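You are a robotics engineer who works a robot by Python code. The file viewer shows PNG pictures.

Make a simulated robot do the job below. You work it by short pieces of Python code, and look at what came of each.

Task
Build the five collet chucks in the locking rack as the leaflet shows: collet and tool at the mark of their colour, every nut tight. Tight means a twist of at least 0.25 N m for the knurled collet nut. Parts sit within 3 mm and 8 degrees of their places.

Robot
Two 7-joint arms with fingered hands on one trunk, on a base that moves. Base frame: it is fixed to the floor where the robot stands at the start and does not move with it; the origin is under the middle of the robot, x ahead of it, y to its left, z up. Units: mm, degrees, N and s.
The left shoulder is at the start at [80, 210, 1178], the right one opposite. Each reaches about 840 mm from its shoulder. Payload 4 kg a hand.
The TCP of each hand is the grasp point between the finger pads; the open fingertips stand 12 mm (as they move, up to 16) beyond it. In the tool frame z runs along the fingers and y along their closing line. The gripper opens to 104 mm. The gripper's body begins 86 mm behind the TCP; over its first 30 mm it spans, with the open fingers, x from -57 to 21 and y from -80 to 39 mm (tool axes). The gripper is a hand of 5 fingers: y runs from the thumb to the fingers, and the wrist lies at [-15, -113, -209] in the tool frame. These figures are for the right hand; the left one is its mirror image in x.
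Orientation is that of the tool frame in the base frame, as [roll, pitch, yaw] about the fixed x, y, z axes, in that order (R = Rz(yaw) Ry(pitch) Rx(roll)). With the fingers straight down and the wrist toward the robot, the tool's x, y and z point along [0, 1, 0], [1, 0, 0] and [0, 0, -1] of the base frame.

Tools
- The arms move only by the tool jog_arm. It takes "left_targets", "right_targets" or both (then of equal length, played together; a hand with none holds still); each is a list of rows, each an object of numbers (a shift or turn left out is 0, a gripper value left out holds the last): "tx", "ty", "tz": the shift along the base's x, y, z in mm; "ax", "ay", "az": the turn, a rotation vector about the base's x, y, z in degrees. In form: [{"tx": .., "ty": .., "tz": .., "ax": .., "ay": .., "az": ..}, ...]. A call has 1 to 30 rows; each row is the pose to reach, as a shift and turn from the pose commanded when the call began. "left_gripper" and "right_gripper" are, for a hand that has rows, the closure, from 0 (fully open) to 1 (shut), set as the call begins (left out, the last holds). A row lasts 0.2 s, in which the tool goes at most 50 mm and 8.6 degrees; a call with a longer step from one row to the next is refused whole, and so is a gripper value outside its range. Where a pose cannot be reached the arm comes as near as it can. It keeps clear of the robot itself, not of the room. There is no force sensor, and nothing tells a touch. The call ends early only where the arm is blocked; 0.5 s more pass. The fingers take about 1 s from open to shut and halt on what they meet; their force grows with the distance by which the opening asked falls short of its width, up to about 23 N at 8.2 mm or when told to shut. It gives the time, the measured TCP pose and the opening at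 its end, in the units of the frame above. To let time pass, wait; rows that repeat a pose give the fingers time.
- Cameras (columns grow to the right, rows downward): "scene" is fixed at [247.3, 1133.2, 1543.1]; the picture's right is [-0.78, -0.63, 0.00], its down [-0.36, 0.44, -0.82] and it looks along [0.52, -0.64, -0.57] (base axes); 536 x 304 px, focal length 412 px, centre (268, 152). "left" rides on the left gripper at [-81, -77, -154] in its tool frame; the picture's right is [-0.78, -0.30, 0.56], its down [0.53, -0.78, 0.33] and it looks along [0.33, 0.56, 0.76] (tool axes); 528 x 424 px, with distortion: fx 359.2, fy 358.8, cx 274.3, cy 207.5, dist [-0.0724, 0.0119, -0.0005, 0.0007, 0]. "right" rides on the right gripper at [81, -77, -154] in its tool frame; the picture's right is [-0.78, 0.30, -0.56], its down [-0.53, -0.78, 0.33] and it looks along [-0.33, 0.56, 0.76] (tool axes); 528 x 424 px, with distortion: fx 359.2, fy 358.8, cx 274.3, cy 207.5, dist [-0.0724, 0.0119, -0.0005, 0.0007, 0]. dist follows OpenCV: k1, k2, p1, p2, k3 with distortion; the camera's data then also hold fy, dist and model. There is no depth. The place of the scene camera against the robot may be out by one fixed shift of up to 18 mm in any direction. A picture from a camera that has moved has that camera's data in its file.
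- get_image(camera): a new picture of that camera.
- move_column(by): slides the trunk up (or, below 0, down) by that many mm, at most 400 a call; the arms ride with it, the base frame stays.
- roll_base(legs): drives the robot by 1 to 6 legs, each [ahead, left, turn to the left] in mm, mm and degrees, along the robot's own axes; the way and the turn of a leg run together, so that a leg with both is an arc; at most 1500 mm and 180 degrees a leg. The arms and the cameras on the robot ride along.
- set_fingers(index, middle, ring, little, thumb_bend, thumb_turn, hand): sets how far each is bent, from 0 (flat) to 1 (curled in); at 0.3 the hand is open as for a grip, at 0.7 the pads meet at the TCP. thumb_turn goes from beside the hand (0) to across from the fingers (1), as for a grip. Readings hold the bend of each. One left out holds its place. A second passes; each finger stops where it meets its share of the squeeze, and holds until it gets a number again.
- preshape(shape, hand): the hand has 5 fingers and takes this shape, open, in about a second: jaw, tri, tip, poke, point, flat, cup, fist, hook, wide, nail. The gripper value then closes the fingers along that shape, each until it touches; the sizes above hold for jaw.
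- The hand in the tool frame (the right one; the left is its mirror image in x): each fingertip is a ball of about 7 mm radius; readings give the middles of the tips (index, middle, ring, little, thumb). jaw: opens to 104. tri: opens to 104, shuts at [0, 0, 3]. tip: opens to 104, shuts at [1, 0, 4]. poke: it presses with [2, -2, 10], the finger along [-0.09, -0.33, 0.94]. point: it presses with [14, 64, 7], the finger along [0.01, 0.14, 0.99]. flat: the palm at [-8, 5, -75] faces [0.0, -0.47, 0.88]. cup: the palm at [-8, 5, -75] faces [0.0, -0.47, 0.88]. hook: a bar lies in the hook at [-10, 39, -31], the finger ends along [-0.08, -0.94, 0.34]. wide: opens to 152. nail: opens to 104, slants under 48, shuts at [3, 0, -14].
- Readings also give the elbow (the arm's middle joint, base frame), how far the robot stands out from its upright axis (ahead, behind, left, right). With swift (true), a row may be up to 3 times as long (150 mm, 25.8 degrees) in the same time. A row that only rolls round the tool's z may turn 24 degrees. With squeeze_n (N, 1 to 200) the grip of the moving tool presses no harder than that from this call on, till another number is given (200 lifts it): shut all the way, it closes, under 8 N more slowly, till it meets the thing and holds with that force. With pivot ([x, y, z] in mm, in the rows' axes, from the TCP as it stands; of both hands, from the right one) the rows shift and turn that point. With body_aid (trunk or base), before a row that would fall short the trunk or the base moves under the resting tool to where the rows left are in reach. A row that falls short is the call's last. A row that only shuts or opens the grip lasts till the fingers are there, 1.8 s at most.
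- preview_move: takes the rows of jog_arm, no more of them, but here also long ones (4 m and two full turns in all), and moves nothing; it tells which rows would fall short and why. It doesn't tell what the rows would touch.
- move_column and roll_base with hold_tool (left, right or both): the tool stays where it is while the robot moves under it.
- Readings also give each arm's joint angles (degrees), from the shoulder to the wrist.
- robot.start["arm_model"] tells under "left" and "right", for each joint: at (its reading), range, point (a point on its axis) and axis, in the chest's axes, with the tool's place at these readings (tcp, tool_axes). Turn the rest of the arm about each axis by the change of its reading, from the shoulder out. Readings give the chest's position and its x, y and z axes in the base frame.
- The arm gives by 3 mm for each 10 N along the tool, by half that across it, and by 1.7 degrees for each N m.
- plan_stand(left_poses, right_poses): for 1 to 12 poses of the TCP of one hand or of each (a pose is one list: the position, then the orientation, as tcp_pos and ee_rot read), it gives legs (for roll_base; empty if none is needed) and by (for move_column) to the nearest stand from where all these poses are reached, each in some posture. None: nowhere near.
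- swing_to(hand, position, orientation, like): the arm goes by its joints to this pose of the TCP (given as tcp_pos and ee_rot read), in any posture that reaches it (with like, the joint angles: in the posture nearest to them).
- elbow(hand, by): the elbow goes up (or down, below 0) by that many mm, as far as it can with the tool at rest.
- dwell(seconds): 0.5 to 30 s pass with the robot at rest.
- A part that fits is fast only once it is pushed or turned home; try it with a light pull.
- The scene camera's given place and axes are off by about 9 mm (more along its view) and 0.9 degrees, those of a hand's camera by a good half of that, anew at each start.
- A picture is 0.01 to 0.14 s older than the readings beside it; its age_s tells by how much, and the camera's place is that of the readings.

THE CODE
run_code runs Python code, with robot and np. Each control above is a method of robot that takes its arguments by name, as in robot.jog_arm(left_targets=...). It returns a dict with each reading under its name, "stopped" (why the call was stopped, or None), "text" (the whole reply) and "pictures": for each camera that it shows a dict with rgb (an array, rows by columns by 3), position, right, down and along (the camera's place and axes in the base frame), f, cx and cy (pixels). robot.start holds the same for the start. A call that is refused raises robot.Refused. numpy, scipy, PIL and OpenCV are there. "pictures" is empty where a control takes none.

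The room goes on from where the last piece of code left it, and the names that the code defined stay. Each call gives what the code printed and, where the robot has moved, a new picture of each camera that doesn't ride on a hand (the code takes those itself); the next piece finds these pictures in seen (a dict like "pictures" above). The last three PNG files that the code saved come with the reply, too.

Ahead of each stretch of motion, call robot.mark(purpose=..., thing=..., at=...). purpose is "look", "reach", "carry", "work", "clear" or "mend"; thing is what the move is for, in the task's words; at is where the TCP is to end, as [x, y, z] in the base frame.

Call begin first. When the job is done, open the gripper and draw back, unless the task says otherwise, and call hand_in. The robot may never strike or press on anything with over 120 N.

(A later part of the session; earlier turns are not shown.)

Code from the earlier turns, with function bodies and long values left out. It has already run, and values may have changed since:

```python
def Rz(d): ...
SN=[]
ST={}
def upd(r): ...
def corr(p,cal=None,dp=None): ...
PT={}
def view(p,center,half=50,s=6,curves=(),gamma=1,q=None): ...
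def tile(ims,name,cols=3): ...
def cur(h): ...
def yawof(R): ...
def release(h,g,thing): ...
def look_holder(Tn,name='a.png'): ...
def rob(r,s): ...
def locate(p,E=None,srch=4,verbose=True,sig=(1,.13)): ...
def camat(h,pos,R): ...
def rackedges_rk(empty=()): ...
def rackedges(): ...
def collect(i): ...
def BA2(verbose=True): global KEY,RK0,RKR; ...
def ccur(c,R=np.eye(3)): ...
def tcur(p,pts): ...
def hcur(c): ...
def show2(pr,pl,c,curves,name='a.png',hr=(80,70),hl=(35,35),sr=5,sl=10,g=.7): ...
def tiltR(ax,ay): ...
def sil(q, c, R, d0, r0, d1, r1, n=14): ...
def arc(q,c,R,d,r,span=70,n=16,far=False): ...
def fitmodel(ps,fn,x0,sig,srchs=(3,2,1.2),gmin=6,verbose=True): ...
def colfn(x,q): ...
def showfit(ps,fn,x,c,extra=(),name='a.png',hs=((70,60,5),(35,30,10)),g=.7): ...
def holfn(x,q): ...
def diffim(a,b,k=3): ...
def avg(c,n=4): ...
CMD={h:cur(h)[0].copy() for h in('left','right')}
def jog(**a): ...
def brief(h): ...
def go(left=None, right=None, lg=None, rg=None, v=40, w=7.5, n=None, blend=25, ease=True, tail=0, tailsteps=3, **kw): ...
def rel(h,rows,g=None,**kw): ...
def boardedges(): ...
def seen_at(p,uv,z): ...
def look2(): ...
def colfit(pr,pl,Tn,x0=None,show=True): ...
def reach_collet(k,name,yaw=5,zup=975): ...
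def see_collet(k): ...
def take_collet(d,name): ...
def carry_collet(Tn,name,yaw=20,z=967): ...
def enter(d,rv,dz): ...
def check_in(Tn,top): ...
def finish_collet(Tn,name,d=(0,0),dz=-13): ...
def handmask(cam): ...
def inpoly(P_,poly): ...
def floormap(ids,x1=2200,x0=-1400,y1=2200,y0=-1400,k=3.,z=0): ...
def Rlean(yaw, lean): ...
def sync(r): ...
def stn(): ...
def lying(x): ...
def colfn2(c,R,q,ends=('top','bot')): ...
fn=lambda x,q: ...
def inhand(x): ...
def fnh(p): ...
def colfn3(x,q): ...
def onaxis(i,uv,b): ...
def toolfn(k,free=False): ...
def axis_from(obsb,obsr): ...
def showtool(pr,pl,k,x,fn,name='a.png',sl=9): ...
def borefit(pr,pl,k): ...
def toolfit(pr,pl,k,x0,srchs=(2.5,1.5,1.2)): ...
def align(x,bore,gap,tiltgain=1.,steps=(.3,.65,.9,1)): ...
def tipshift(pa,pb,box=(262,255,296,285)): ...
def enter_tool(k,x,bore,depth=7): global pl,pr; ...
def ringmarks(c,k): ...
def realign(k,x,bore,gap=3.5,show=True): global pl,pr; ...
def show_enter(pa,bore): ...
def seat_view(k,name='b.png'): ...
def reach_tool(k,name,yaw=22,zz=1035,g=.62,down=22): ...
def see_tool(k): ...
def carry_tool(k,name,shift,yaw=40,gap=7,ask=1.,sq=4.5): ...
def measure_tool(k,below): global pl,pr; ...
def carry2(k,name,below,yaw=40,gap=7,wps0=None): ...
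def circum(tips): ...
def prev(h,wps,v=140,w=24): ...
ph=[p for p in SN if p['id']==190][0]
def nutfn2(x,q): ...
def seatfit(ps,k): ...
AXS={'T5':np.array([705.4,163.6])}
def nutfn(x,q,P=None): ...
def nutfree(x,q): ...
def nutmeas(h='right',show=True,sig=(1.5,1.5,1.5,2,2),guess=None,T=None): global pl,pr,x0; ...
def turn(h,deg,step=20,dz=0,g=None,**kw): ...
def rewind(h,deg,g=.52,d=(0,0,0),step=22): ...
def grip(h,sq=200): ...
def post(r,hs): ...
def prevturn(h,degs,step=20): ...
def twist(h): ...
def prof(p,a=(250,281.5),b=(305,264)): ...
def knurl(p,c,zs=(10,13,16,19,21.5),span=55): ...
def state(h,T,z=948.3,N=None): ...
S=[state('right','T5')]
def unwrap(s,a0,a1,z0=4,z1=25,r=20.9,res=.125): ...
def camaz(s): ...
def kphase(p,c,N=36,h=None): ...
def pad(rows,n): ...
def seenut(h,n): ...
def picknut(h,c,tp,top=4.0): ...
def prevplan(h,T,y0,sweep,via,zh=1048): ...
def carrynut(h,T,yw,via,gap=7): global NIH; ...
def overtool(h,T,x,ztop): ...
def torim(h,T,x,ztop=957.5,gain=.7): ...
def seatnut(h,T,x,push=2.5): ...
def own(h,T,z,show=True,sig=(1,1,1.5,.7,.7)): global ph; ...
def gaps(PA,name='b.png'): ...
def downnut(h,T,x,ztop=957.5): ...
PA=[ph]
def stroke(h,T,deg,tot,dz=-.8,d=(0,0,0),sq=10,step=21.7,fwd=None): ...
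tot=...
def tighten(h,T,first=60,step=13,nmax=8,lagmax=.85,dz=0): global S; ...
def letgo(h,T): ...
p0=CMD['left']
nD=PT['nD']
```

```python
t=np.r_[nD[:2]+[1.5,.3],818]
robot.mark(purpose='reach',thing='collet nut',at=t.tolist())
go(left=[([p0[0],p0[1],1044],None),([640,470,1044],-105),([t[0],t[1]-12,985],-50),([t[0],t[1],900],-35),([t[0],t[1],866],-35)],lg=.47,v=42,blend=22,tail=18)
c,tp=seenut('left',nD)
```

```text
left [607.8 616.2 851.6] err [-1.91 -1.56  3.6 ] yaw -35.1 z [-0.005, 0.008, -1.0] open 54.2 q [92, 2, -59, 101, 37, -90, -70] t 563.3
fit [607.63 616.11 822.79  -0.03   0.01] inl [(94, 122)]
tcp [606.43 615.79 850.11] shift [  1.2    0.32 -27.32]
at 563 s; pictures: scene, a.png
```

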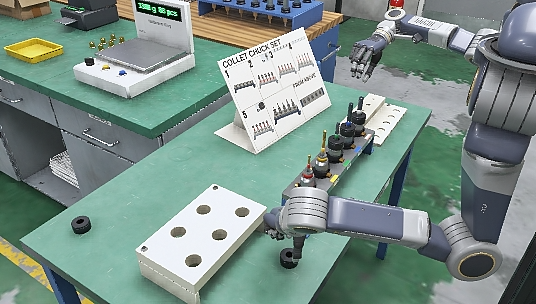

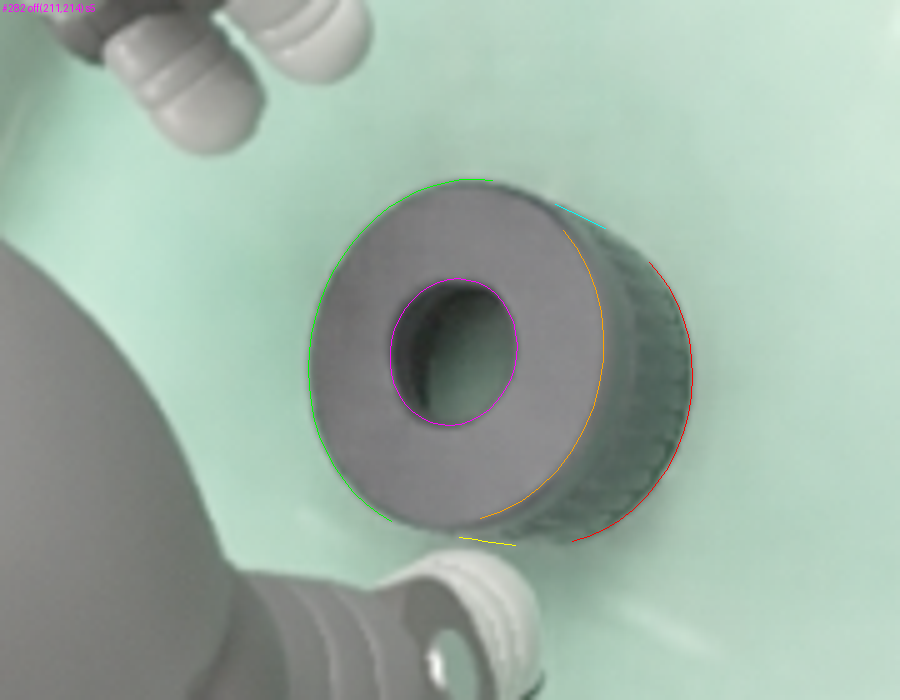

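```python
picknut('left',c,tp)
p0=CMD['left']; print(ST['left_elbow'])
for y0,sw in((60,235),(70,245),(80,260),(85,260),(95,260),(100,270)): prevplan('left','T2',y0,sw,[([p0[0],p0[1],960],None),([630,520,1048],20)],zh=1042)
```

```text
left [608.4 618.8 817.9] err [-2.51  0.72  1.22] yaw -35.1 z [-0.005, 0.008, -1.0] open 54.2 q [92, 1, -58, 95, 36, -86, -75] t 564.5
left [608.2 619.  817.9] err [-2.71  0.92  1.22] yaw -35.1 z [-0.005, 0.008, -1.0] open 36.4 q [92, 1, -58, 95, 36, -86, -75] t 565.8
[[-8.5, 24.8, 4.0], [8.4, 24.4, 3.9], [25.7, -6.9, -57.1], [36.4, -8.1, -63.9], [-0.1, -26.6, 3.1]] (array([-0.64, -0.3 ]), np.float64(26.303762845705897))
[299.4, 506.6, 979.2]
60 235 16 every row is in reach
70 245 17 every row is in reach
80 260 18 every row is in reach
85 260 18 every row is in reach
95 260 18 every row is in reach
100 270 19 every row is in reach
at 566 s; pictures: scene
```

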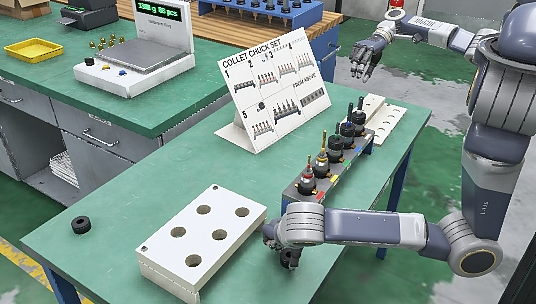

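```python
x=carrynut('left','T2',90,[([p0[0],p0[1],900],None),([628,525,1046],25)]); print('off axis',x[:2]-AXS['T2'])
```

```text
left [ 675.9  394.1 1039.4] err [-2.   -1.92  1.4 ] yaw 89.8 z [0.002, 0.007, -1.0] open 34.4 q [0, 100, -108, 84, 93, -110, 165] t 571.4
[[-7.5, 24.0, 4.2], [8.3, 23.6, 4.1], [26.3, -4.9, -66.5], [36.9, -6.0, -70.1], [1.3, -26.2, 2.6]] (array([-0.22, -0.59]), np.float64(25.65021660039951))
fit [ 679.82  394.39 1042.78    0.61    0.06] inl [(84, 122), (32, 52)]
tcp [ 677.58  393.97 1038.93] err [-0.32 -2.05  0.93] nut in hand [-2.25  0.46 -3.83]
off axis [ 2.27 -1.32]
at 571 s; pictures: scene, a.png
```

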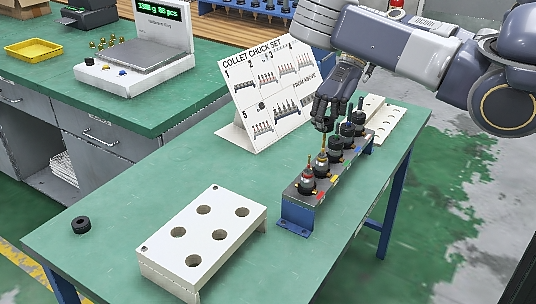

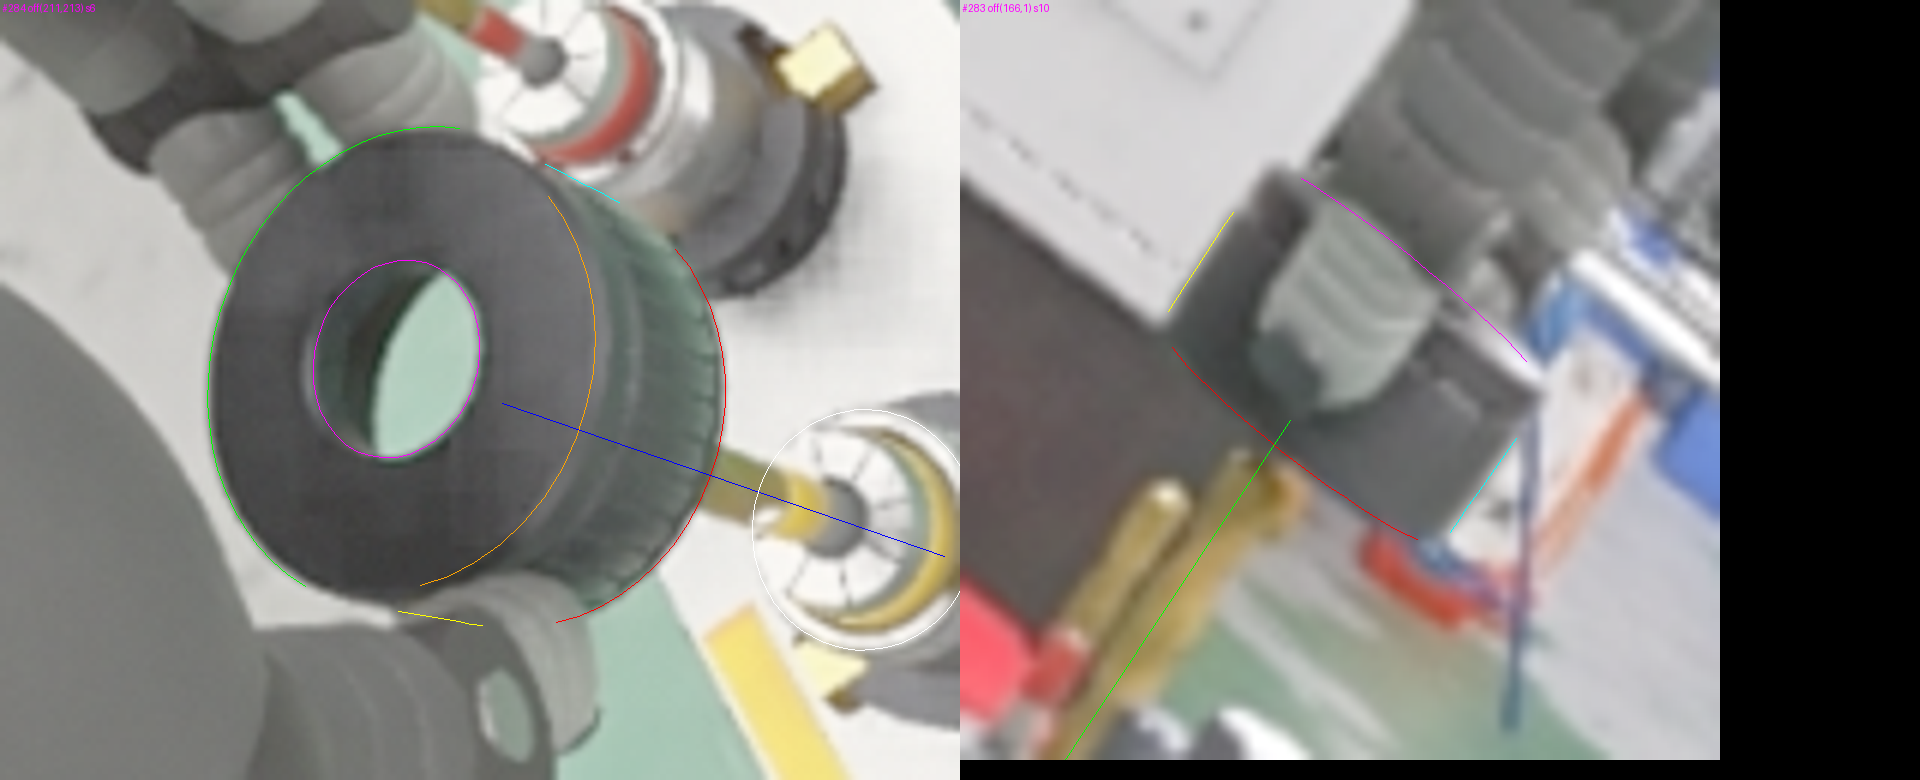

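```python
rows=[dict(tz=-45),dict(tz=-90)]+[dict(tz=-90,az=-260*(i+1)/11) for i in range(11)]+[dict(tz=-90,az=-260+260*(i+1)/11) for i in range(11)]
r=robot.preview_move(left_targets=rows); print(r['text'].split('\n')[0][:300])
NIH=np.array([-2.2,.4,-3.9])
if 'every row' in r['text'] or 'row 1:' not in r['text'] and 'row 2:' not in r['text']:
    x=downnut('left','T2',x)
```

```text
left hand would fall short: row 9 (row 9: the arm would meet the robot's body; short by 0.0 mm and 21.0 degrees; another posture of the arm reaches the last pose; with body_aid the robot looks for a place from which the rows are in reach)
left [676.3 396.  954.3] err [ 0.67 -1.34  1.58] yaw 89.8 z [0.004, 0.007, -1.0] open 34.4 q [-5, 96, -121, 81, 92, -97, 167] t 573.8
[[-7.5, 24.0, 4.2], [8.3, 23.6, 4.1], [26.3, -4.9, -66.5], [36.9, -6.0, -70.1], [1.3, -26.2, 2.6]]
fit [678.67 395.78 958.11  -0.1   -0.21] inl [(73, 122)]
tcp [676.49 395.2  954.3 ] err [ 0.86 -2.14  1.57] nut in hand [-2.19  0.61 -3.79]
off axis [1.12 0.06]
at 574 s; pictures: scene, a.png
```

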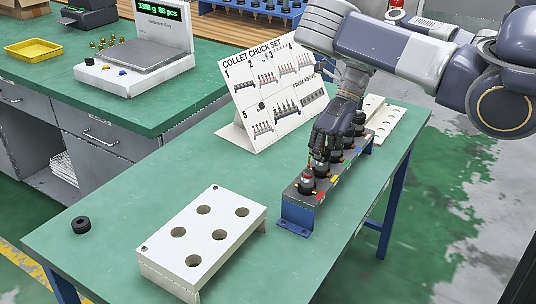

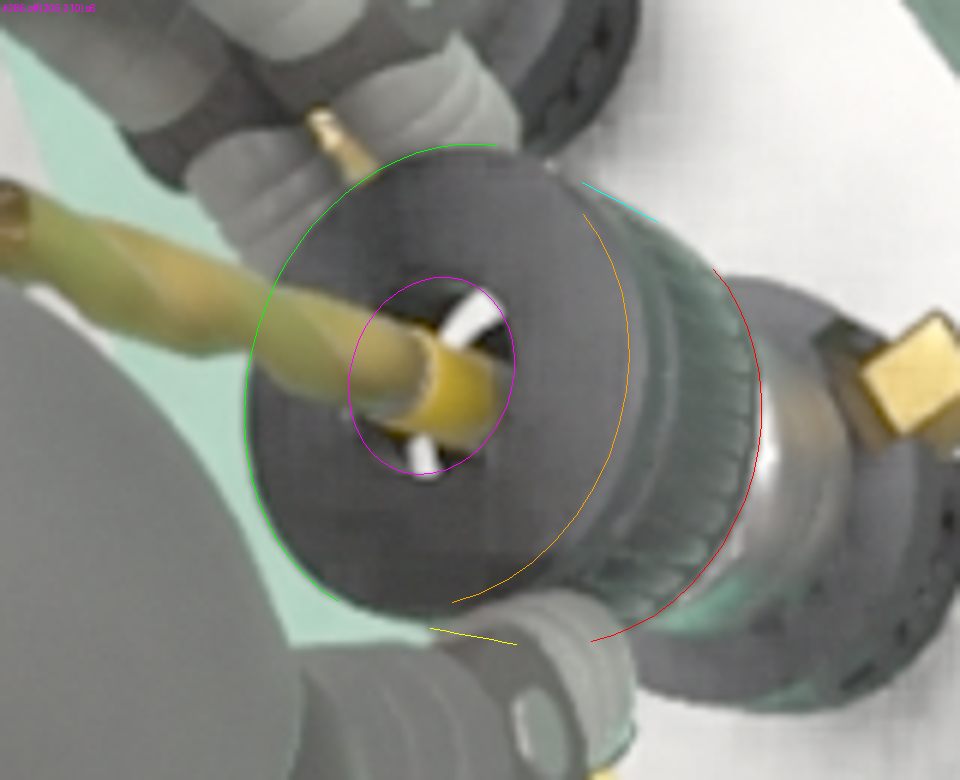

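```python
print(ST['left_elbow'],ST["left joints allow a turn about the tool's z of"])
def prevturn(h,degs,step=20,dz=0):
    rows=[dict(tz=dz)] if dz else [];a=0
    for d in degs:
        n=int(np.ceil(abs(d)/step-1e-6)); rows+=[dict(tz=dz,az=a+d*(i+1)/n) for i in range(n)]; a+=d
    r=robot.preview_move(**{h+'_targets':rows}); print(degs,len(rows),r['text'].split('\n')[0][:170]); return 'every row' in r['text']
for s in(23.7,20,15,10): prevturn('left',[-260],s,-6)
for d in(-90,-120,-140): prevturn('left',[d],20,-6)
prevturn('left',[-260,260],20,-6)
```

```text
[610.3, 535.7, 1314.0] [120.0, -10.0]
[-260] 12 every row is in reach
[-260] 14 left hand would fall short: row 9 (row 9: the arm would meet the robot's body; short by 0.0 mm and 20.0 degrees; another posture of the arm reaches the last pose; with bo
[-260] 19 left hand would fall short: row 11 (row 11: the arm would meet the robot's body; short by 0.0 mm and 5.0 degrees; another posture of the arm reaches the last pose; with b
[-260] 27 left hand would fall short: row 16 (row 16: the arm would meet the robot's body; short by 1.0 mm and 10.0 degrees; another posture of the arm reaches the last pose; with 
[-90] 6 every row is in reach
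[-120] 7 every row is in reach
[-140] 8 every row is in reach
[-260, 260] 27 left hand would fall short: row 9 (row 9: the arm would meet the robot's body; short by 0.0 mm and 20.0 degrees; another posture of the arm reaches the last pose; with bo
at 574 s; pictures: scene
```

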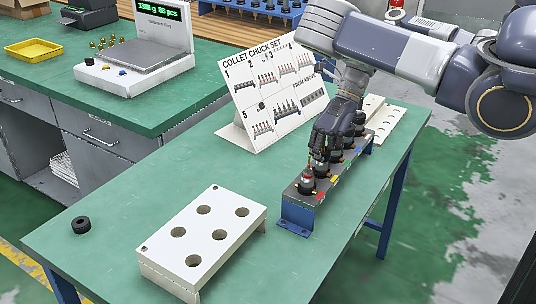

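```python
def turn(h,deg,step=20,dz=0,ecc=(0,0),g=None,**kw):
    n=int(np.ceil(abs(deg)/step-1e-6)); R0=cur(h)[1]; y0=yawof(R0); e=R0@np.r_[ecc,0]; rows=[]
    for i in range(n):
        a=deg*(i+1)/n; s=e-Rz(a)@e; rows.append((s[0],s[1],dz*(i+1)/n,0,0,a))
    r=rel(h,rows,g=g,**kw)
    dy=(yawof(cur(h)[1])-y0-deg+180)%360-180; print('turn lag',round(dy,2),ST[h+'_fingertips']); return dy
dz=954.4-x[2]-2.8
rel('left',[(-1.,-.2,dz*.3),(-1.,-.2,dz*.6),(-1.,-.2,dz*.82),(-1.,-.2,dz)]); print(ST['left_fingertips'])
x=own('left','T2',954.4,sig=(1.5,1.5,1.5,1.5,1.5)); PA=[ph]
if abs(x[2]-954.4)<1.2:
    robot.mark(purpose='work',thing='collet nut',at=cur('left')[0].tolist())
    turn('left',-120,20,dz=-.4,ecc=(-2,.4)); tot=120; print(ST['left_elbow'],ST['left_joint angles'])
```

```text
left [674.  395.7 950.2] err [-0.63 -1.44  3.98] yaw 89.8 z [0.004, 0.005, -1.0] open 34.4 q [-5, 95, -121, 81, 92, -97, 168] t 574.8
[[-8.9, 23.6, 4.1], [7.8, 21.6, 3.6], [26.3, -4.9, -66.5], [36.9, -6.0, -70.1], [1.3, -26.2, 2.6]]
fit [677.95 395.81 954.52  -0.29  -0.36] inl [(65, 122)]
tcp [675.19 395.64 950.06] err [ 0.56 -1.5   3.84] nut in hand [-2.79  0.2  -4.44]
left [676.7 398.2 949.6] err [-0.59 -1.26  3.78] yaw -29.8 z [0.009, -0.005, -1.0] open 35.3 q [29, 104, -130, 114, 32, -32, 89] t 576.5
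turn lag 0.4 [[-8.6, 24.4, 4.4], [7.8, 21.6, 3.6], [26.3, -4.9, -66.5], [36.9, -6.0, -70.1], [0.0, -24.8, 2.3]]
[539.1, 692.7, 1357.0] [29.0, 103.8, -129.9, 113.5, 32.4, -31.8, 88.9]
at 576 s; pictures: scene, a.png
```

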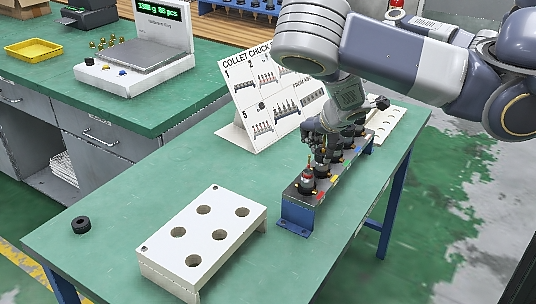

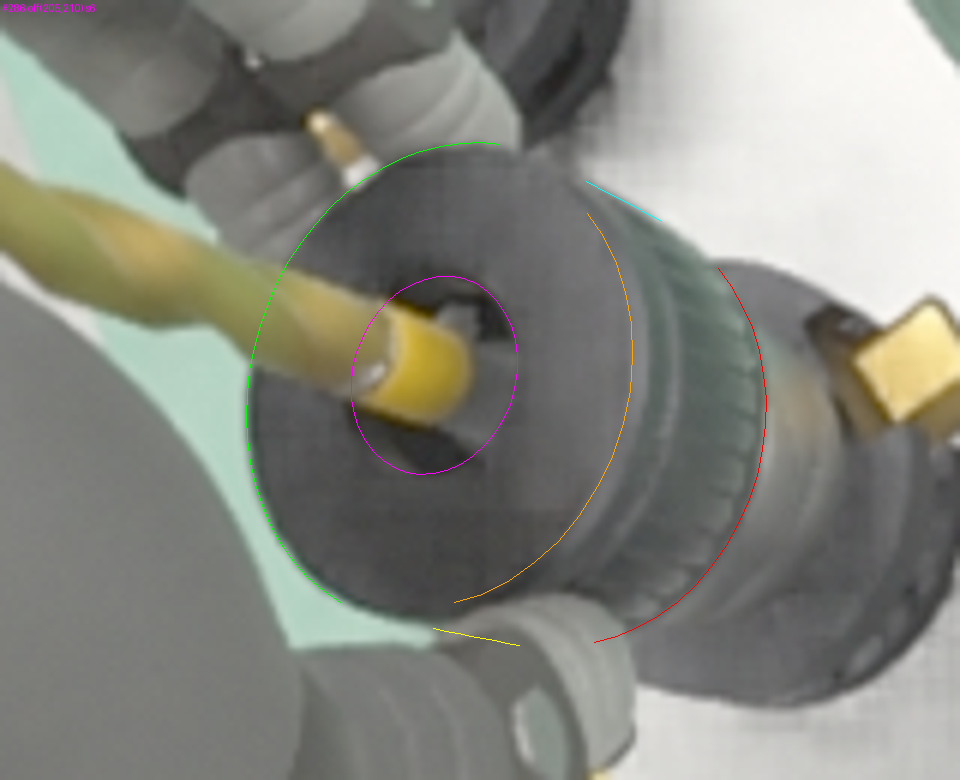

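```python
r=upd(robot.elbow(hand='left',by=-340)); post(r,['left']); print(ST['left_elbow'],ST['left_fingertips'])
x=own('left','T2',954.0,sig=(1.5,1.5,1.5,1.5,1.5))
prevturn('left',[-140,260,-260],23.7); prevturn('left',[-140,260,-260],22); prevturn('left',[-135,240,-240],22)
```

```text
left [676.2 397.9 949.7] err [-1.09 -1.56  3.88] yaw -29.8 z [0.007, -0.008, -1.0] open 35.1 q [48, 30, -79, 113, 27, -78, 9] t 578.9
[383.0, 645.3, 1012.3] [[-8.5, 25.3, 3.5], [7.8, 21.6, 3.6], [26.3, -4.9, -66.5], [36.9, -6.0, -70.1], [0.9, -24.9, 2.7]]
fit [675.9  394.77 954.38  -0.06  -0.66] inl [(78, 122)]
tcp [677.09 398.29 948.96] err [-0.2  -1.17  3.14] nut in hand [-3.67  0.79 -5.39]
[-140, 260, -260] 28 every row is in reach
Traceback (most recent call last):
  File "code203", line 4, in <module>
    prevturn('left',[-140,260,-260],23.7); prevturn('left',[-140,260,-260],22); prevturn('left',[-135,240,-240],22)
                                           ~~~~~~~~^^^^^^^^^^^^^^^^^^^^^^^^^^^
  File "code201", line 7, in prevturn
    r=robot.preview_move(**{h+'_targets':rows}); print(degs,len(rows),r['text'].split('\n')[0][:170]); return 'every row' in r['text']
Refused: the rows must be a list of 1 to 30 entries
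at 579 s; pictures: scene, a.png
```

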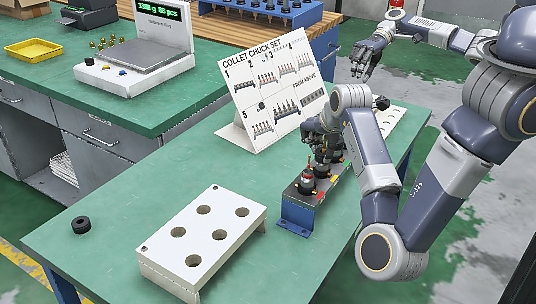

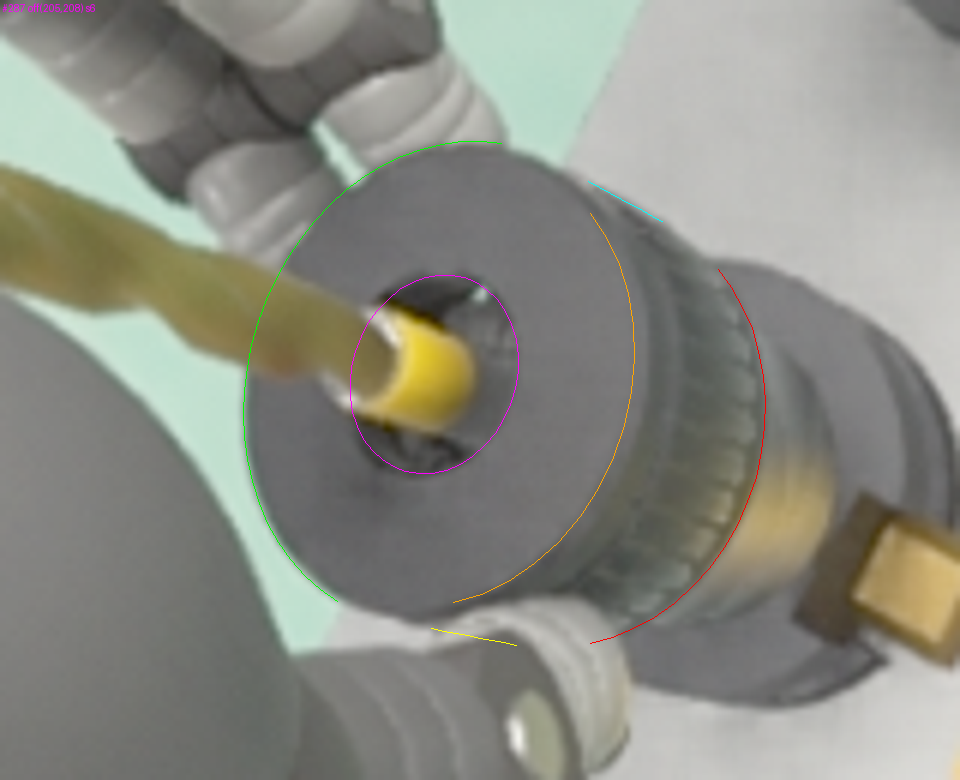

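```python
turn('left',-140,20,dz=-.4,ecc=(-2.5,.5)); tot=260
ok=prevturn('left',[260,-260],23.7)
if ok:
    d=np.r_[np.array([677.7,396.8])-CMD['left'][:2],.8]
    lag=stroke('left','T2',260,tot,dz=-.9,d=d); tot+=260*(lag is not None); print(tot,twist('left')); gaps(PA)
```

```text
left [675.4 391.6 947.7] err [-2.02 -3.08  2.28] yaw -169.8 z [-0.007, 0.0, -1.0] open 34.6 q [10, 70, -82, 59, 99, -109, -124] t 580.7
turn lag -0.0 [[-8.0, 23.9, 2.7], [8.6, 22.1, 2.8], [26.3, -4.9, -66.5], [36.9, -6.0, -70.1], [0.9, -26.7, 2.0]]
[260, -260] 22 every row is in reach
left [676.5 396.2 948.3] err [-1.2  -0.6   2.08] yaw 90.0 z [0.005, 0.003, -1.0] open 49.7 q [-66, 40, 41, 81, -67, -116, 90] t 586.6
left [675.7 395.2 949. ] err [-2.   -1.6   2.78] yaw 89.9 z [0.005, 0.003, -1.0] open 35.1 q [-66, 40, 41, 80, -67, -116, 90] t 588.7
[[-9.5, 23.8, 3.9], [9.2, 24.4, 4.8], [24.9, -5.7, -63.6], [35.1, -8.0, -68.8], [1.0, -25.9, 2.6]] (array([ 0.62, -0.02]), np.float64(25.882432529254803))
fit [676.94 395.74 953.05  -0.29  -0.38] inl [(65, 122)]
tcp [677.98 395.39 947.51] err [ 0.28 -1.41  1.29] nut in hand [ 1.02  0.37 -5.54]
left [677.1 395.9 947.3] err [-0.6  -0.9   1.98] yaw -170.0 z [-0.008, 0.004, -1.0] open 35.1 q [9, 64, -71, 58, 88, -115, -124] t 592.3
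turn lag 0.1 [[-8.9, 22.7, 3.4], [9.0, 23.6, 3.0], [25.6, -4.2, -66.2], [36.3, -4.9, -71.2], [0.3, -26.5, 2.9]]
520 0.25000000000000017
at 592 s; pictures: scene, b.png
```

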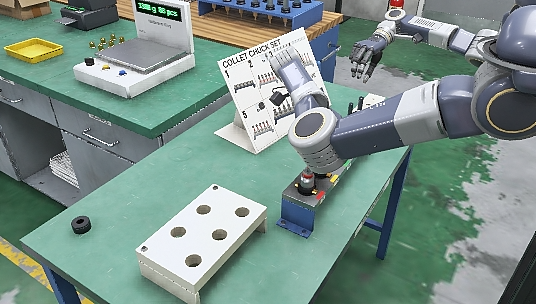

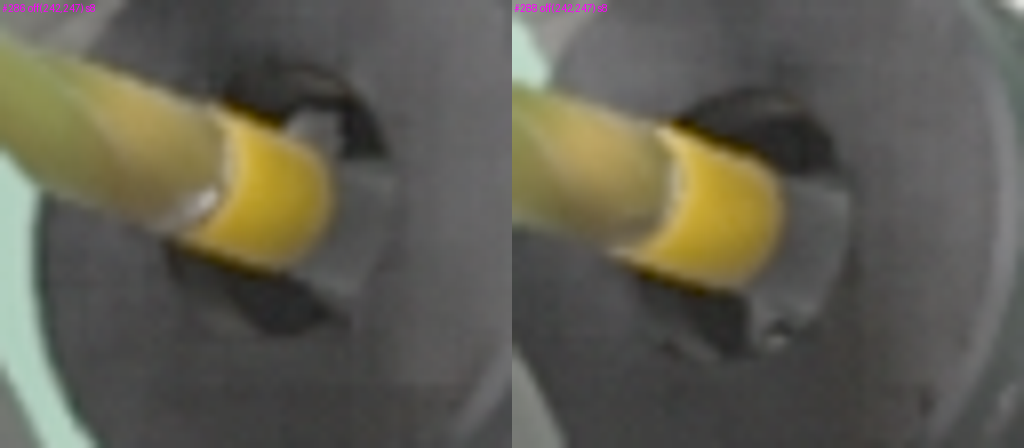

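```python
for i in range(3):
    if not prevturn('left',[260,-260],23.7): break
    lag=stroke('left','T2',260,tot,dz=-1.05)
    if lag is None: break
    tot+=260; print('TOTAL',tot,'twist',twist('left'))
    if lag>.6 or abs(twist('left'))>2.5: break
gaps(PA)
```

```text
[260, -260] 22 every row is in reach
left [676.6 396.3 945.3] err [-1.1  -0.5  -0.02] yaw 89.9 z [0.0, 0.007, -1.0] open 49.8 q [-66, 40, 42, 80, -67, -115, 90] t 597.1
left [676.9 396.4 945.1] err [-0.8  -0.4  -0.22] yaw 89.8 z [-0.002, 0.005, -1.0] open 36.1 q [-66, 40, 42, 80, -67, -115, 90] t 598.6
[[-8.2, 23.8, 4.4], [7.9, 23.7, 4.4], [24.9, -7.1, -60.9], [35.7, -7.0, -66.0], [1.0, -27.5, 2.7]] (array([-0.31, -1.26]), np.float64(26.273302410626446))
fit [678.33 395.43 952.44  -0.26  -0.51] inl [(67, 122)]
tcp [678.18 395.63 945.25] err [ 0.48 -1.17 -0.07] nut in hand [-0.14 -0.16 -7.19]
left [676.7 396.8 945.1] err [-1.    0.    0.83] yaw -169.9 z [-0.009, 0.002, -1.0] open 33.4 q [9, 63, -69, 58, 87, -116, -124] t 602.1
turn lag 0.3 [[-9.1, 22.7, 4.0], [7.9, 23.7, 4.4], [25.1, -5.1, -66.0], [37.1, -5.8, -69.4], [0.7, -25.7, 2.8]]
TOTAL 780 twist 1.2999999999999996
[260, -260] 22 every row is in reach
left [676.  396.1 944.6] err [-1.7  -0.7   0.33] yaw 90.0 z [0.003, 0.009, -1.0] open 49.9 q [-66, 40, 41, 80, -67, -116, 90] t 607.1
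left [675.9 396.6 944.5] err [-1.8  -0.2   0.23] yaw 90.0 z [0.003, 0.009, -1.0] open 33.5 q [-66, 40, 41, 80, -67, -116, 90] t 608.6
[[-9.3, 22.1, 3.7], [7.8, 22.0, 3.9], [24.5, -7.1, -61.4], [35.8, -8.3, -66.0], [-0.2, -27.7, 2.5]] (array([-0.89, -2.09]), np.float64(25.614450016299106))
fit [677.35 395.8  950.87   0.87  -0.66] inl [(56, 122)]
tcp [677.52 396.15 944.86] err [-0.18 -0.65  0.59] nut in hand [ 0.15 -0.3  -6.01]
left [673.7 395.3 943.7] err [-4.   -1.5   0.48] yaw -170.1 z [-0.009, -0.002, -1.0] open 31.7 q [9, 63, -70, 59, 87, -115, -124] t 612.1
turn lag -0.1 [[-9.3, 22.1, 3.7], [8.7, 22.3, 4.3], [25.3, -2.9, -64.5], [37.0, -6.2, -70.5], [2.1, -27.4, 3.3]]
TOTAL 1040 twist 2.400000000000001
[260, -260] 22 every row is in reach
left [675.8 397.4 943.2] err [-1.9   0.6  -0.02] yaw 90.2 z [0.002, 0.003, -1.0] open 50.4 q [-66, 40, 41, 80, -67, -116, 91] t 616.9
left [675.8 397.4 943. ] err [-1.9   0.6  -0.22] yaw 90.1 z [0.003, 0.005, -1.0] open 35.1 q [-66, 40, 41, 80, -66, -116, 90] t 618.4
[[-8.5, 22.9, 3.1], [9.2, 22.4, 2.8], [24.2, -6.9, -59.5], [36.1, -8.0, -66.8], [0.5, -27.7, 2.4]] (array([-0.34, -1.75]), np.float64(25.964690877947994))
fit [677.15 395.68 949.94  -0.04  -0.6 ] inl [(61, 122)]
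tcp [677.76 396.36 943.88] err [ 0.06 -0.44  0.67] nut in hand [ 0.6  -0.65 -6.06]
left [676.5 396.1 943.2] err [-1.2  -0.7   1.03] yaw -169.9 z [-0.012, -0.0, -1.0] open 33.7 q [9, 63, -69, 58, 87, -116, -125] t 621.9
turn lag 0.0 [[-8.8, 22.1, 4.6], [9.1, 21.1, 4.1], [24.9, -3.5, -66.0], [36.6, -5.7, -70.9], [1.4, -27.3, 3.5]]
TOTAL 1300 twist 1.2500000000000004
at 622 s; pictures: scene, b.png
```

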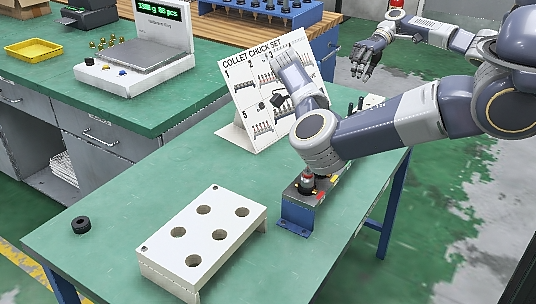

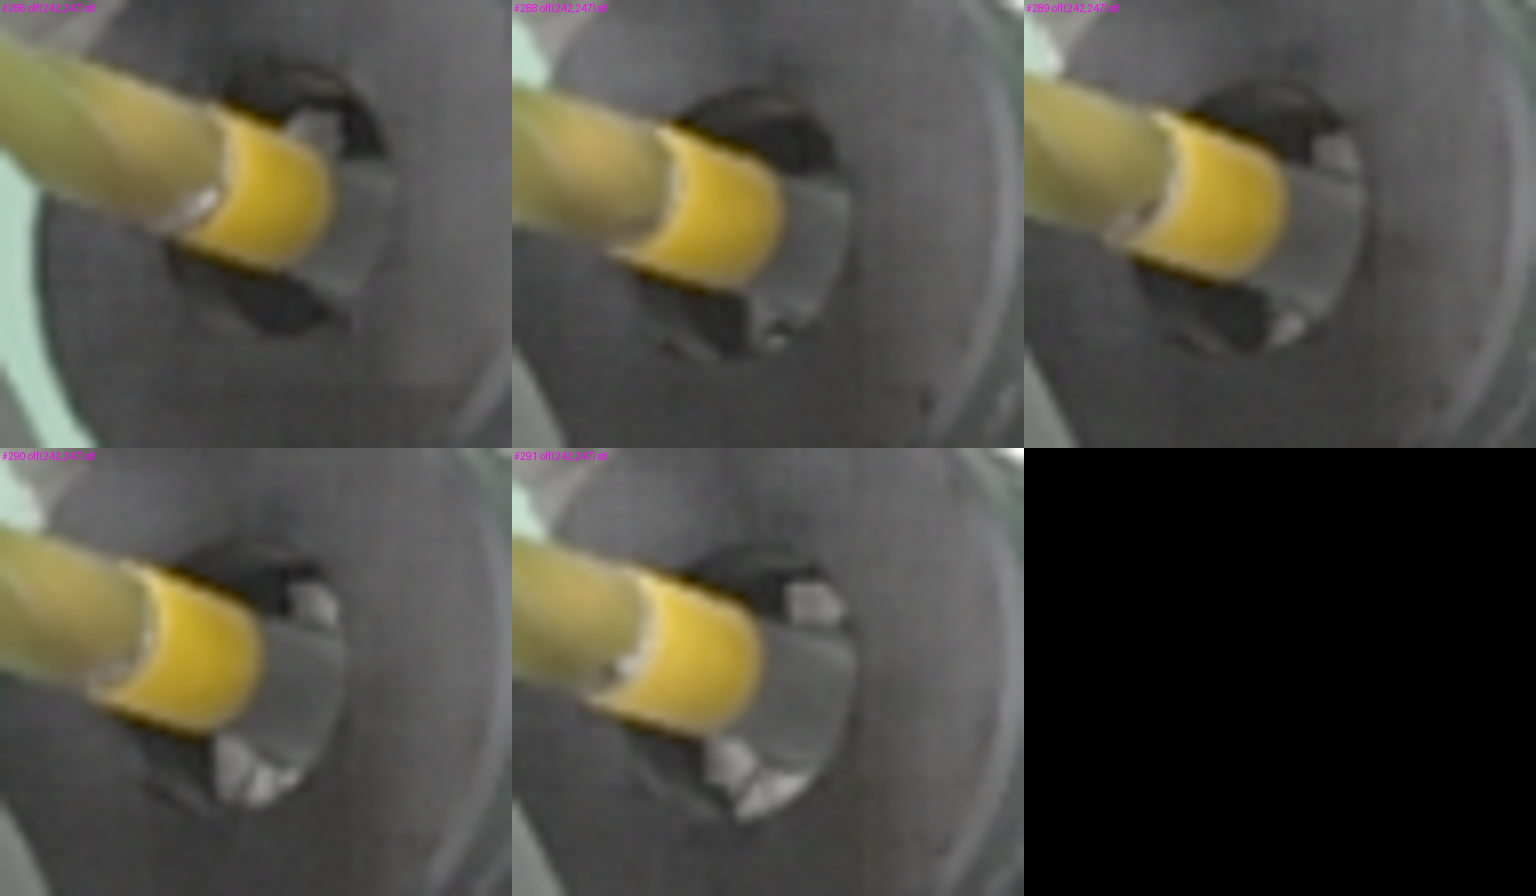

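```python
if prevturn('left',[260,-260],23.7):
    rewind('left',260,d=(0,0,0),step=23.7); grip('left',200)
    a=tighten('left','T2',first=200,step=18,nmax=4,dz=-.8,lagmax=.95)
```

```text
[260, -260] 22 every row is in reach
left [676.8 396.2 942.8] err [-0.9  -0.6   0.63] yaw 90.0 z [-0.0, 0.007, -1.0] open 49.4 q [-66, 40, 41, 80, -67, -115, 91] t 627.1
left [676.3 395.9 941.8] err [-1.4  -0.9  -0.37] yaw 90.0 z [-0.0, 0.007, -1.0] open 32.4 q [-66, 40, 41, 80, -66, -115, 91] t 629.0
[[-8.5, 22.1, 4.4], [9.0, 24.0, 3.7], [24.8, -6.8, -63.9], [35.5, -7.3, -68.6], [-0.2, -25.7, 3.2]] (array([ 2.81, -0.56]), np.float64(25.323654896723006))
yaw 90.00 cam 89.89 twist -0.5 [[-8.5, 22.1, 4.4], [9.0, 24.0, 3.7], [-0.2, -25.7, 3.2]] tcp [677.86 395.98 941.43] knurl [2.6 5.6]
left [675.9 394.7 941.8] err [-1.8  -2.1   0.43] yaw -109.9 z [-0.002, -0.005, -1.0] open 30.3 q [2, 34, -15, 81, 50, -115, -84] t 632.3
yaw -109.90 cam -109.94 twist -1.7 [[-8.2, 23.2, 3.9], [8.6, 21.8, 4.4], [-1.5, -26.2, 2.9]] tcp [676.64 395.54 941.58] knurl [3.7 0.6]
   turned 200 lag 0.10
left [675.9 394.9 941.6] err [-1.8  -1.9   0.23] yaw -127.6 z [-0.004, -0.006, -1.0] open 30.5 q [10, 42, -34, 72, 63, -115, -94] t 633.2
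yaw -127.60 cam -127.58 twist -1.7 [[-8.2, 23.2, 3.9], [8.6, 21.8, 4.4], [-1.5, -26.2, 2.9]] tcp [676.65 395.81 941.52] knurl [2.8 4.5]
   turned 218 lag 0.40
left [676.4 395.  942. ] err [-1.3  -1.8   0.63] yaw -145.4 z [-0.011, -0.006, -1.0] open 30.8 q [12, 52, -50, 65, 74, -115, -106] t 634.1
yaw -145.40 cam -145.38 twist -1.8 [[-8.2, 23.2, 3.9], [8.6, 21.8, 4.4], [-1.6, -24.8, 3.0]] tcp [676.92 396.3  941.2 ] knurl [2.6 8. ]
   turned 236 lag 0.60
left [675.  394.9 941.6] err [-2.7  -1.9   0.23] yaw -163.3 z [-0.014, -0.002, -1.0] open 31.1 q [10, 60, -65, 60, 84, -115, -119] t 635.0
yaw -163.30 cam -163.34 twist -2.8 [[-8.2, 23.2, 3.9], [10.2, 21.3, 3.9], [-1.8, -24.2, 1.5]] tcp [676.73 397.39 941.17] knurl [2.8 3.6]
   turned 254 lag 0.70
at 635 s; pictures: scene, a.png
```

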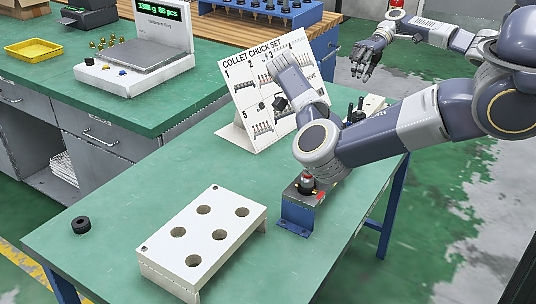

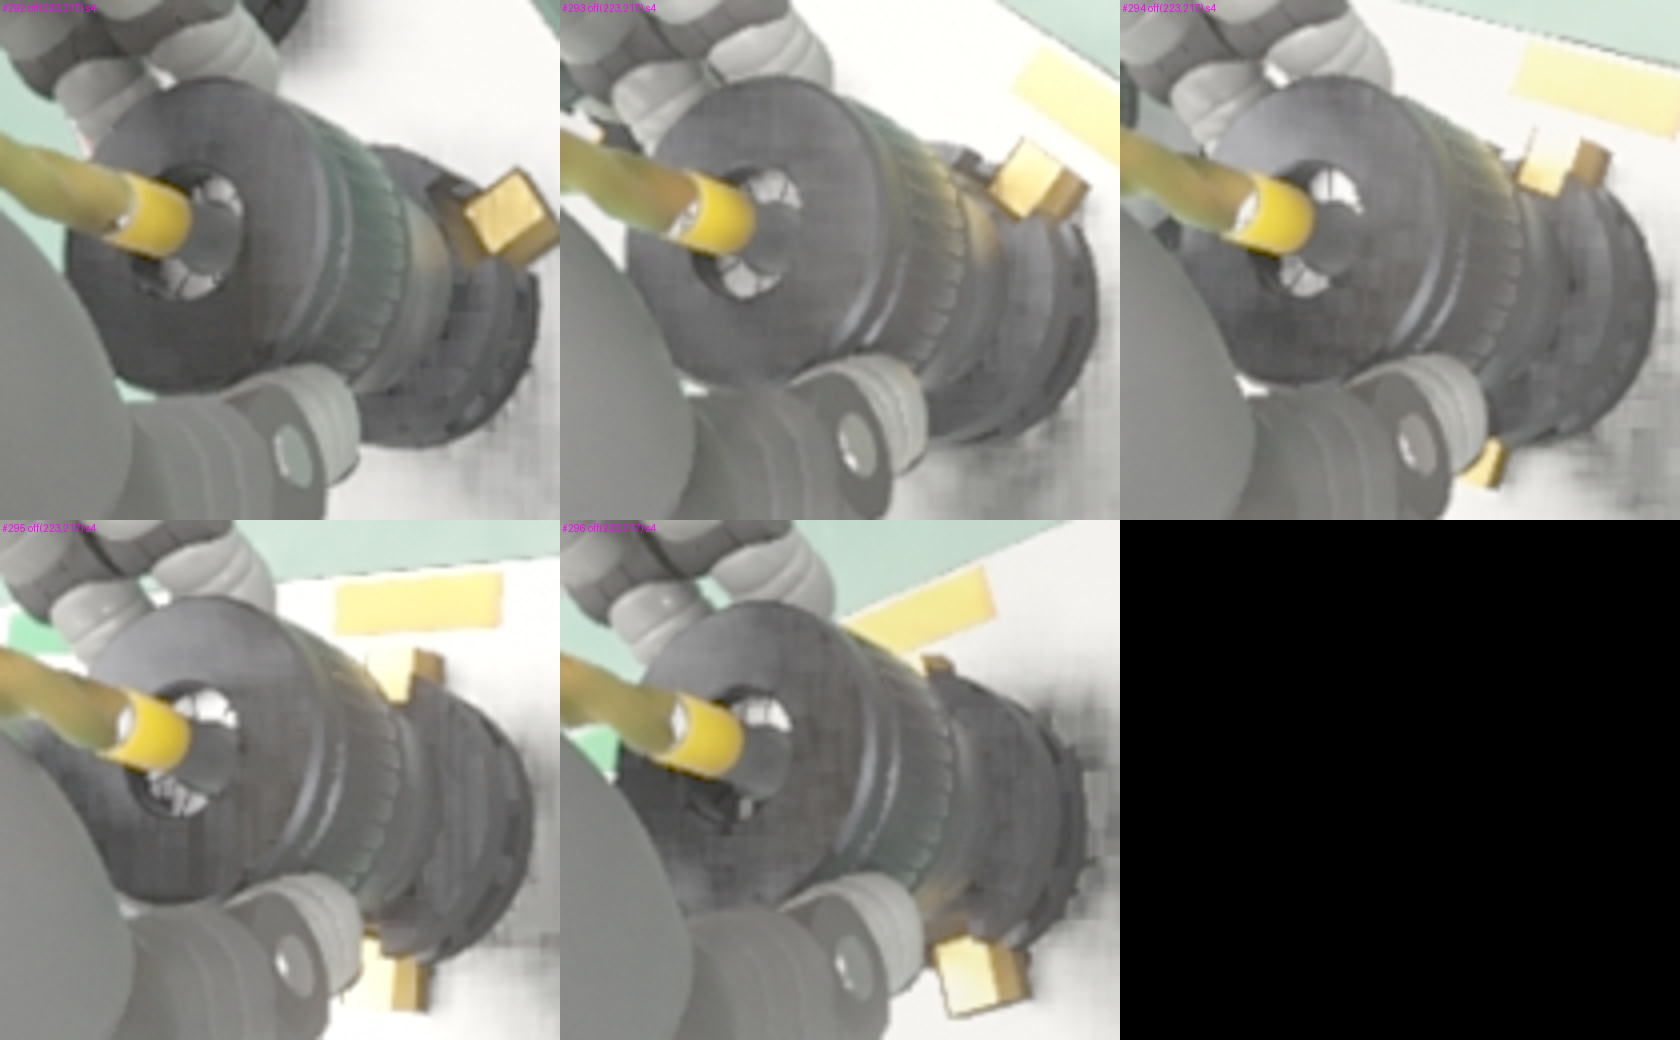

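```python
rel('left',[(0,0,0,0,0,-4),(0,0,0,0,0,-8)]); S.append(state('left','T2',N=36))
letgo('left','T2')
print(ST['text'])
```

```text
left [676.3 397.3 941.4] err [-1.4   0.5   0.03] yaw -170.9 z [-0.008, 0.004, -1.0] open 31.5 q [9, 64, -71, 58, 87, -115, -126] t 635.8
yaw -170.90 cam -171.09 twist -1.6 [[-10.4, 20.8, 3.0], [10.0, 24.1, 4.4], [-1.8, -24.2, 1.5]] tcp [676.98 399.56 941.4 ] knurl [2.3 1.8]
left [676.4 397.6 942.1] err [-1.3   0.8   0.73] yaw -172.0 z [-0.006, 0.003, -1.0] open 51.8 q [8, 64, -71, 58, 87, -115, -126] t 637.3
yaw -172.00 cam -172.12 twist -0.1 [[-8.7, 33.7, 4.0], [9.0, 33.3, 3.5], [0.1, -34.3, 3.3]] tcp [677.82 398.11 942.47] knurl [2.3 3.3]
spring back 1.10 deg -> 0.65 N m cam 1.03
t: 637.3
left_tcp_pos: [676.4, 397.6, 942.1]
left_ee_rot: [179.7, 0.2, -82.0]
left_opening: 51.8
left_shape: tri
left_bend: [0.5, 0.5, 0.96, 0.98, 0.5, 1.0]
left_fingertips: [[-8.7, 33.7, 4.0], [9.0, 33.3, 3.5], [24.5, -5.9, -56.2], [37.2, -8.0, -64.2], [0.1, -34.3, 3.3]]
left_joint angles: [8.5, 63.7, -70.8, 57.8, 86.9, -115.3, -126.4]
left_elbow: [565.9, 598.4, 1137.1]
right_tcp_pos: [772.7, 41.1, 1004.1]
right_ee_rot: [147.8, 0.0, 177.7]
right_opening: 51.8
right_shape: tri
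right_bend: [0.5, 0.5, 0.95, 0.96, 0.5, 1.0]
right_fingertips: [[9.1, 32.9, 4.3], [-8.5, 33.5, 3.9], [-24.9, -6.9, -55.9], [-36.4, -8.1, -62.0], [-0.3, -34.2, 2.6]]
right_joint angles: [62.9, 59.2, -65.0, 53.0, 119.9, -97.4, -94.1]
right_elbow: [475.4, -126.6, 1114.0]
left joints allow a turn about the tool's z of: [60.0, -210.0]
trunk travel left (down, up): [-650.0, 190.0]
robot x, y, heading: [254.8, 297.0, 5.9]
stands out: [606.0, 270.0, 343.0, 566.0]
chest position: [259.1, 296.6, 1276.8]
chest axes: [[0.9948, 0.1021, -0.0029], [-0.1021, 0.9948, 0.0011], [0.003, -0.0008, 1.0]]
at 637 s; pictures: scene
```

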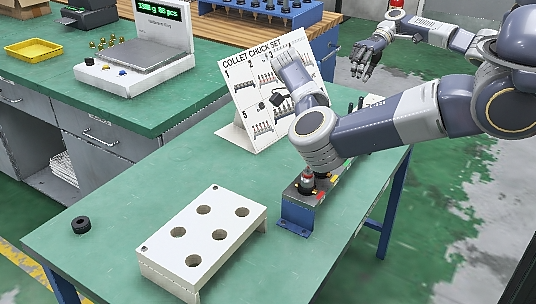

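```python
print(robot.start['stands out'],robot.start['text'][:900])
cands=[]
for p in SN:
    if p['cam']=='scene': continue
    q=corr(p); 
    cands.append((p['id'],p['cam'],np.round(q['position']).astype(int).tolist(),np.round(q['along'],2).tolist()))
low=[c for c in cands if c[2][0]<560]
print(len(low)); 
for c in low: print(c)
print([p['id'] for p in SN if p['cam']=='scene'])
```

```text
[627.0, 270.0, 546.0, 279.0] t: 0.0
left_tcp_pos: [356.9, 402.9, 1082.5]
left_ee_rot: [-179.9, 0.1, 90.0]
left_opening: 103.9
left_shape: jaw
left_bend: [0.3, 0.3, 0.3, 0.3, 0.3, 0.97]
left_fingertips: [[-6.5, 57.5, 2.7], [11.2, 59.4, 3.3], [28.0, 60.5, -0.7], [42.5, 56.3, -19.3], [0.1, -58.5, 1.6]]
left_joint angles: [-93.6, -66.5, 142.5, 115.6, 75.8, -109.6, 8.9]
left_elbow: [84.6, 477.9, 1043.7]
right_tcp_pos: [551.8, -19.4, 1116.2]
right_ee_rot: [-179.9, 0.1, 90.1]
right_opening: 103.6
right_shape: jaw
right_bend: [0.3, 0.3, 0.3, 0.3, 0.3, 0.97]
right_fingertips: [[6.5, 57.6, 3.4], [-10.8, 59.4, 4.5], [-27.7, 58.7, 0.1], [-43.0, 56.6, -19.0], [0.3, -58.9, 1.0]]
right_joint angles: [-1.1, 76.9, -36.5, 83.3, 24.3, -115.4, 41.3]
right_elbow: [370.1, -215.8, 1096.6]
trunk travel left (down, up): [-553.0, 287.0]
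robot x, y, heading: [-0.1, 3.2, 0.3]
stands out: [627.0, 270.0, 546.0, 279.0]
chest position: [2.5, 0.6, 
36
(1, 'left', [281, 321, 1241], [0.55, 0.33, -0.76])
(2, 'right', [483, 57, 1264], [0.55, -0.34, -0.76])
(3, 'left', [282, 322, 1341], [0.55, 0.33, -0.76])
(4, 'right', [484, 58, 1362], [0.55, -0.34, -0.76])
(6, 'left', [489, 648, 1341], [0.51, 0.39, -0.76])
(8, 'right', [532, -40, 1207], [0.65, -0.08, -0.76])
(14, 'right', [534, -41, 1208], [0.64, -0.07, -0.76])
(17, 'right', [533, -41, 1208], [0.65, -0.07, -0.76])
(19, 'right', [534, -41, 1208], [0.65, -0.07, -0.76])
(21, 'right', [534, -40, 1208], [0.65, -0.07, -0.76])
(60, 'right', [434, 87, 944], [0.88, 0.33, -0.34])
(97, 'left', [432, 706, 1044], [0.7, 0.27, -0.66])
(99, 'left', [270, 728, 920], [0.64, 0.12, -0.76])
(100, 'right', [341, -199, 928], [0.65, -0.02, -0.76])
(102, 'left', [414, 787, 1159], [0.1, 0.64, -0.76])
(103, 'left', [305, 866, 1160], [-0.54, 0.36, -0.76])
(104, 'left', [107, 862, 1171], [-0.41, -0.33, -0.85])
(105, 'left', [-13, 586, 567], [0.5, 0.29, -0.82])
(106, 'left', [-16, 587, 346], [0.5, 0.29, -0.82])
(107, 'left', [-12, 587, 231], [0.5, 0.29, -0.82])
(108, 'left', [-18, 594, 192], [0.52, 0.26, -0.82])
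(109, 'left', [-16, 594, 190], [0.51, 0.26, -0.82])
(110, 'left', [-18, 593, 220], [0.51, 0.26, -0.82])
(111, 'left', [107, 535, 560], [0.51, 0.29, -0.81])
(112, 'left', [105, 535, 1180], [0.51, 0.29, -0.81])
(113, 'left', [509, 315, 1040], [0.91, 0.22, -0.34])
(115, 'left', [512, 316, 1029], [0.91, 0.22, -0.34])
(117, 'left', [510, 317, 1016], [0.91, 0.22, -0.34])
(118, 'left', [512, 316, 1004], [0.91, 0.22, -0.34])
(123, 'right', [558, 481, 1167], [0.68, 0.13, -0.72])
(125, 'right', [559, 480, 1155], [0.68, 0.13, -0.72])
(127, 'right', [558, 481, 1130], [0.68, 0.13, -0.72])
(129, 'right', [558, 481, 1130], [0.68, 0.13, -0.72])
(143, 'right', [511, 481, 1111], [0.84, -0.14, -0.52])
(145, 'right', [511, 481, 1111], [0.84, -0.14, -0.52])
(282, 'left', [497, 592, 1008], [0.64, -0.04, -0.77])
[0, 5, 10, 15, 25, 29, 55, 59, 61, 101, 114, 116, 142]
at 637 s; pictures: none, as the robot has not moved
```

```python
G={p['id']:p for p in SN}
tile([np.asarray(G[i]['rgb']).astype(np.uint8) for i in (0,101,99,103,104,102,105,111,112)],'a.png')
```

```text
at 637 s; pictures: a.png
```

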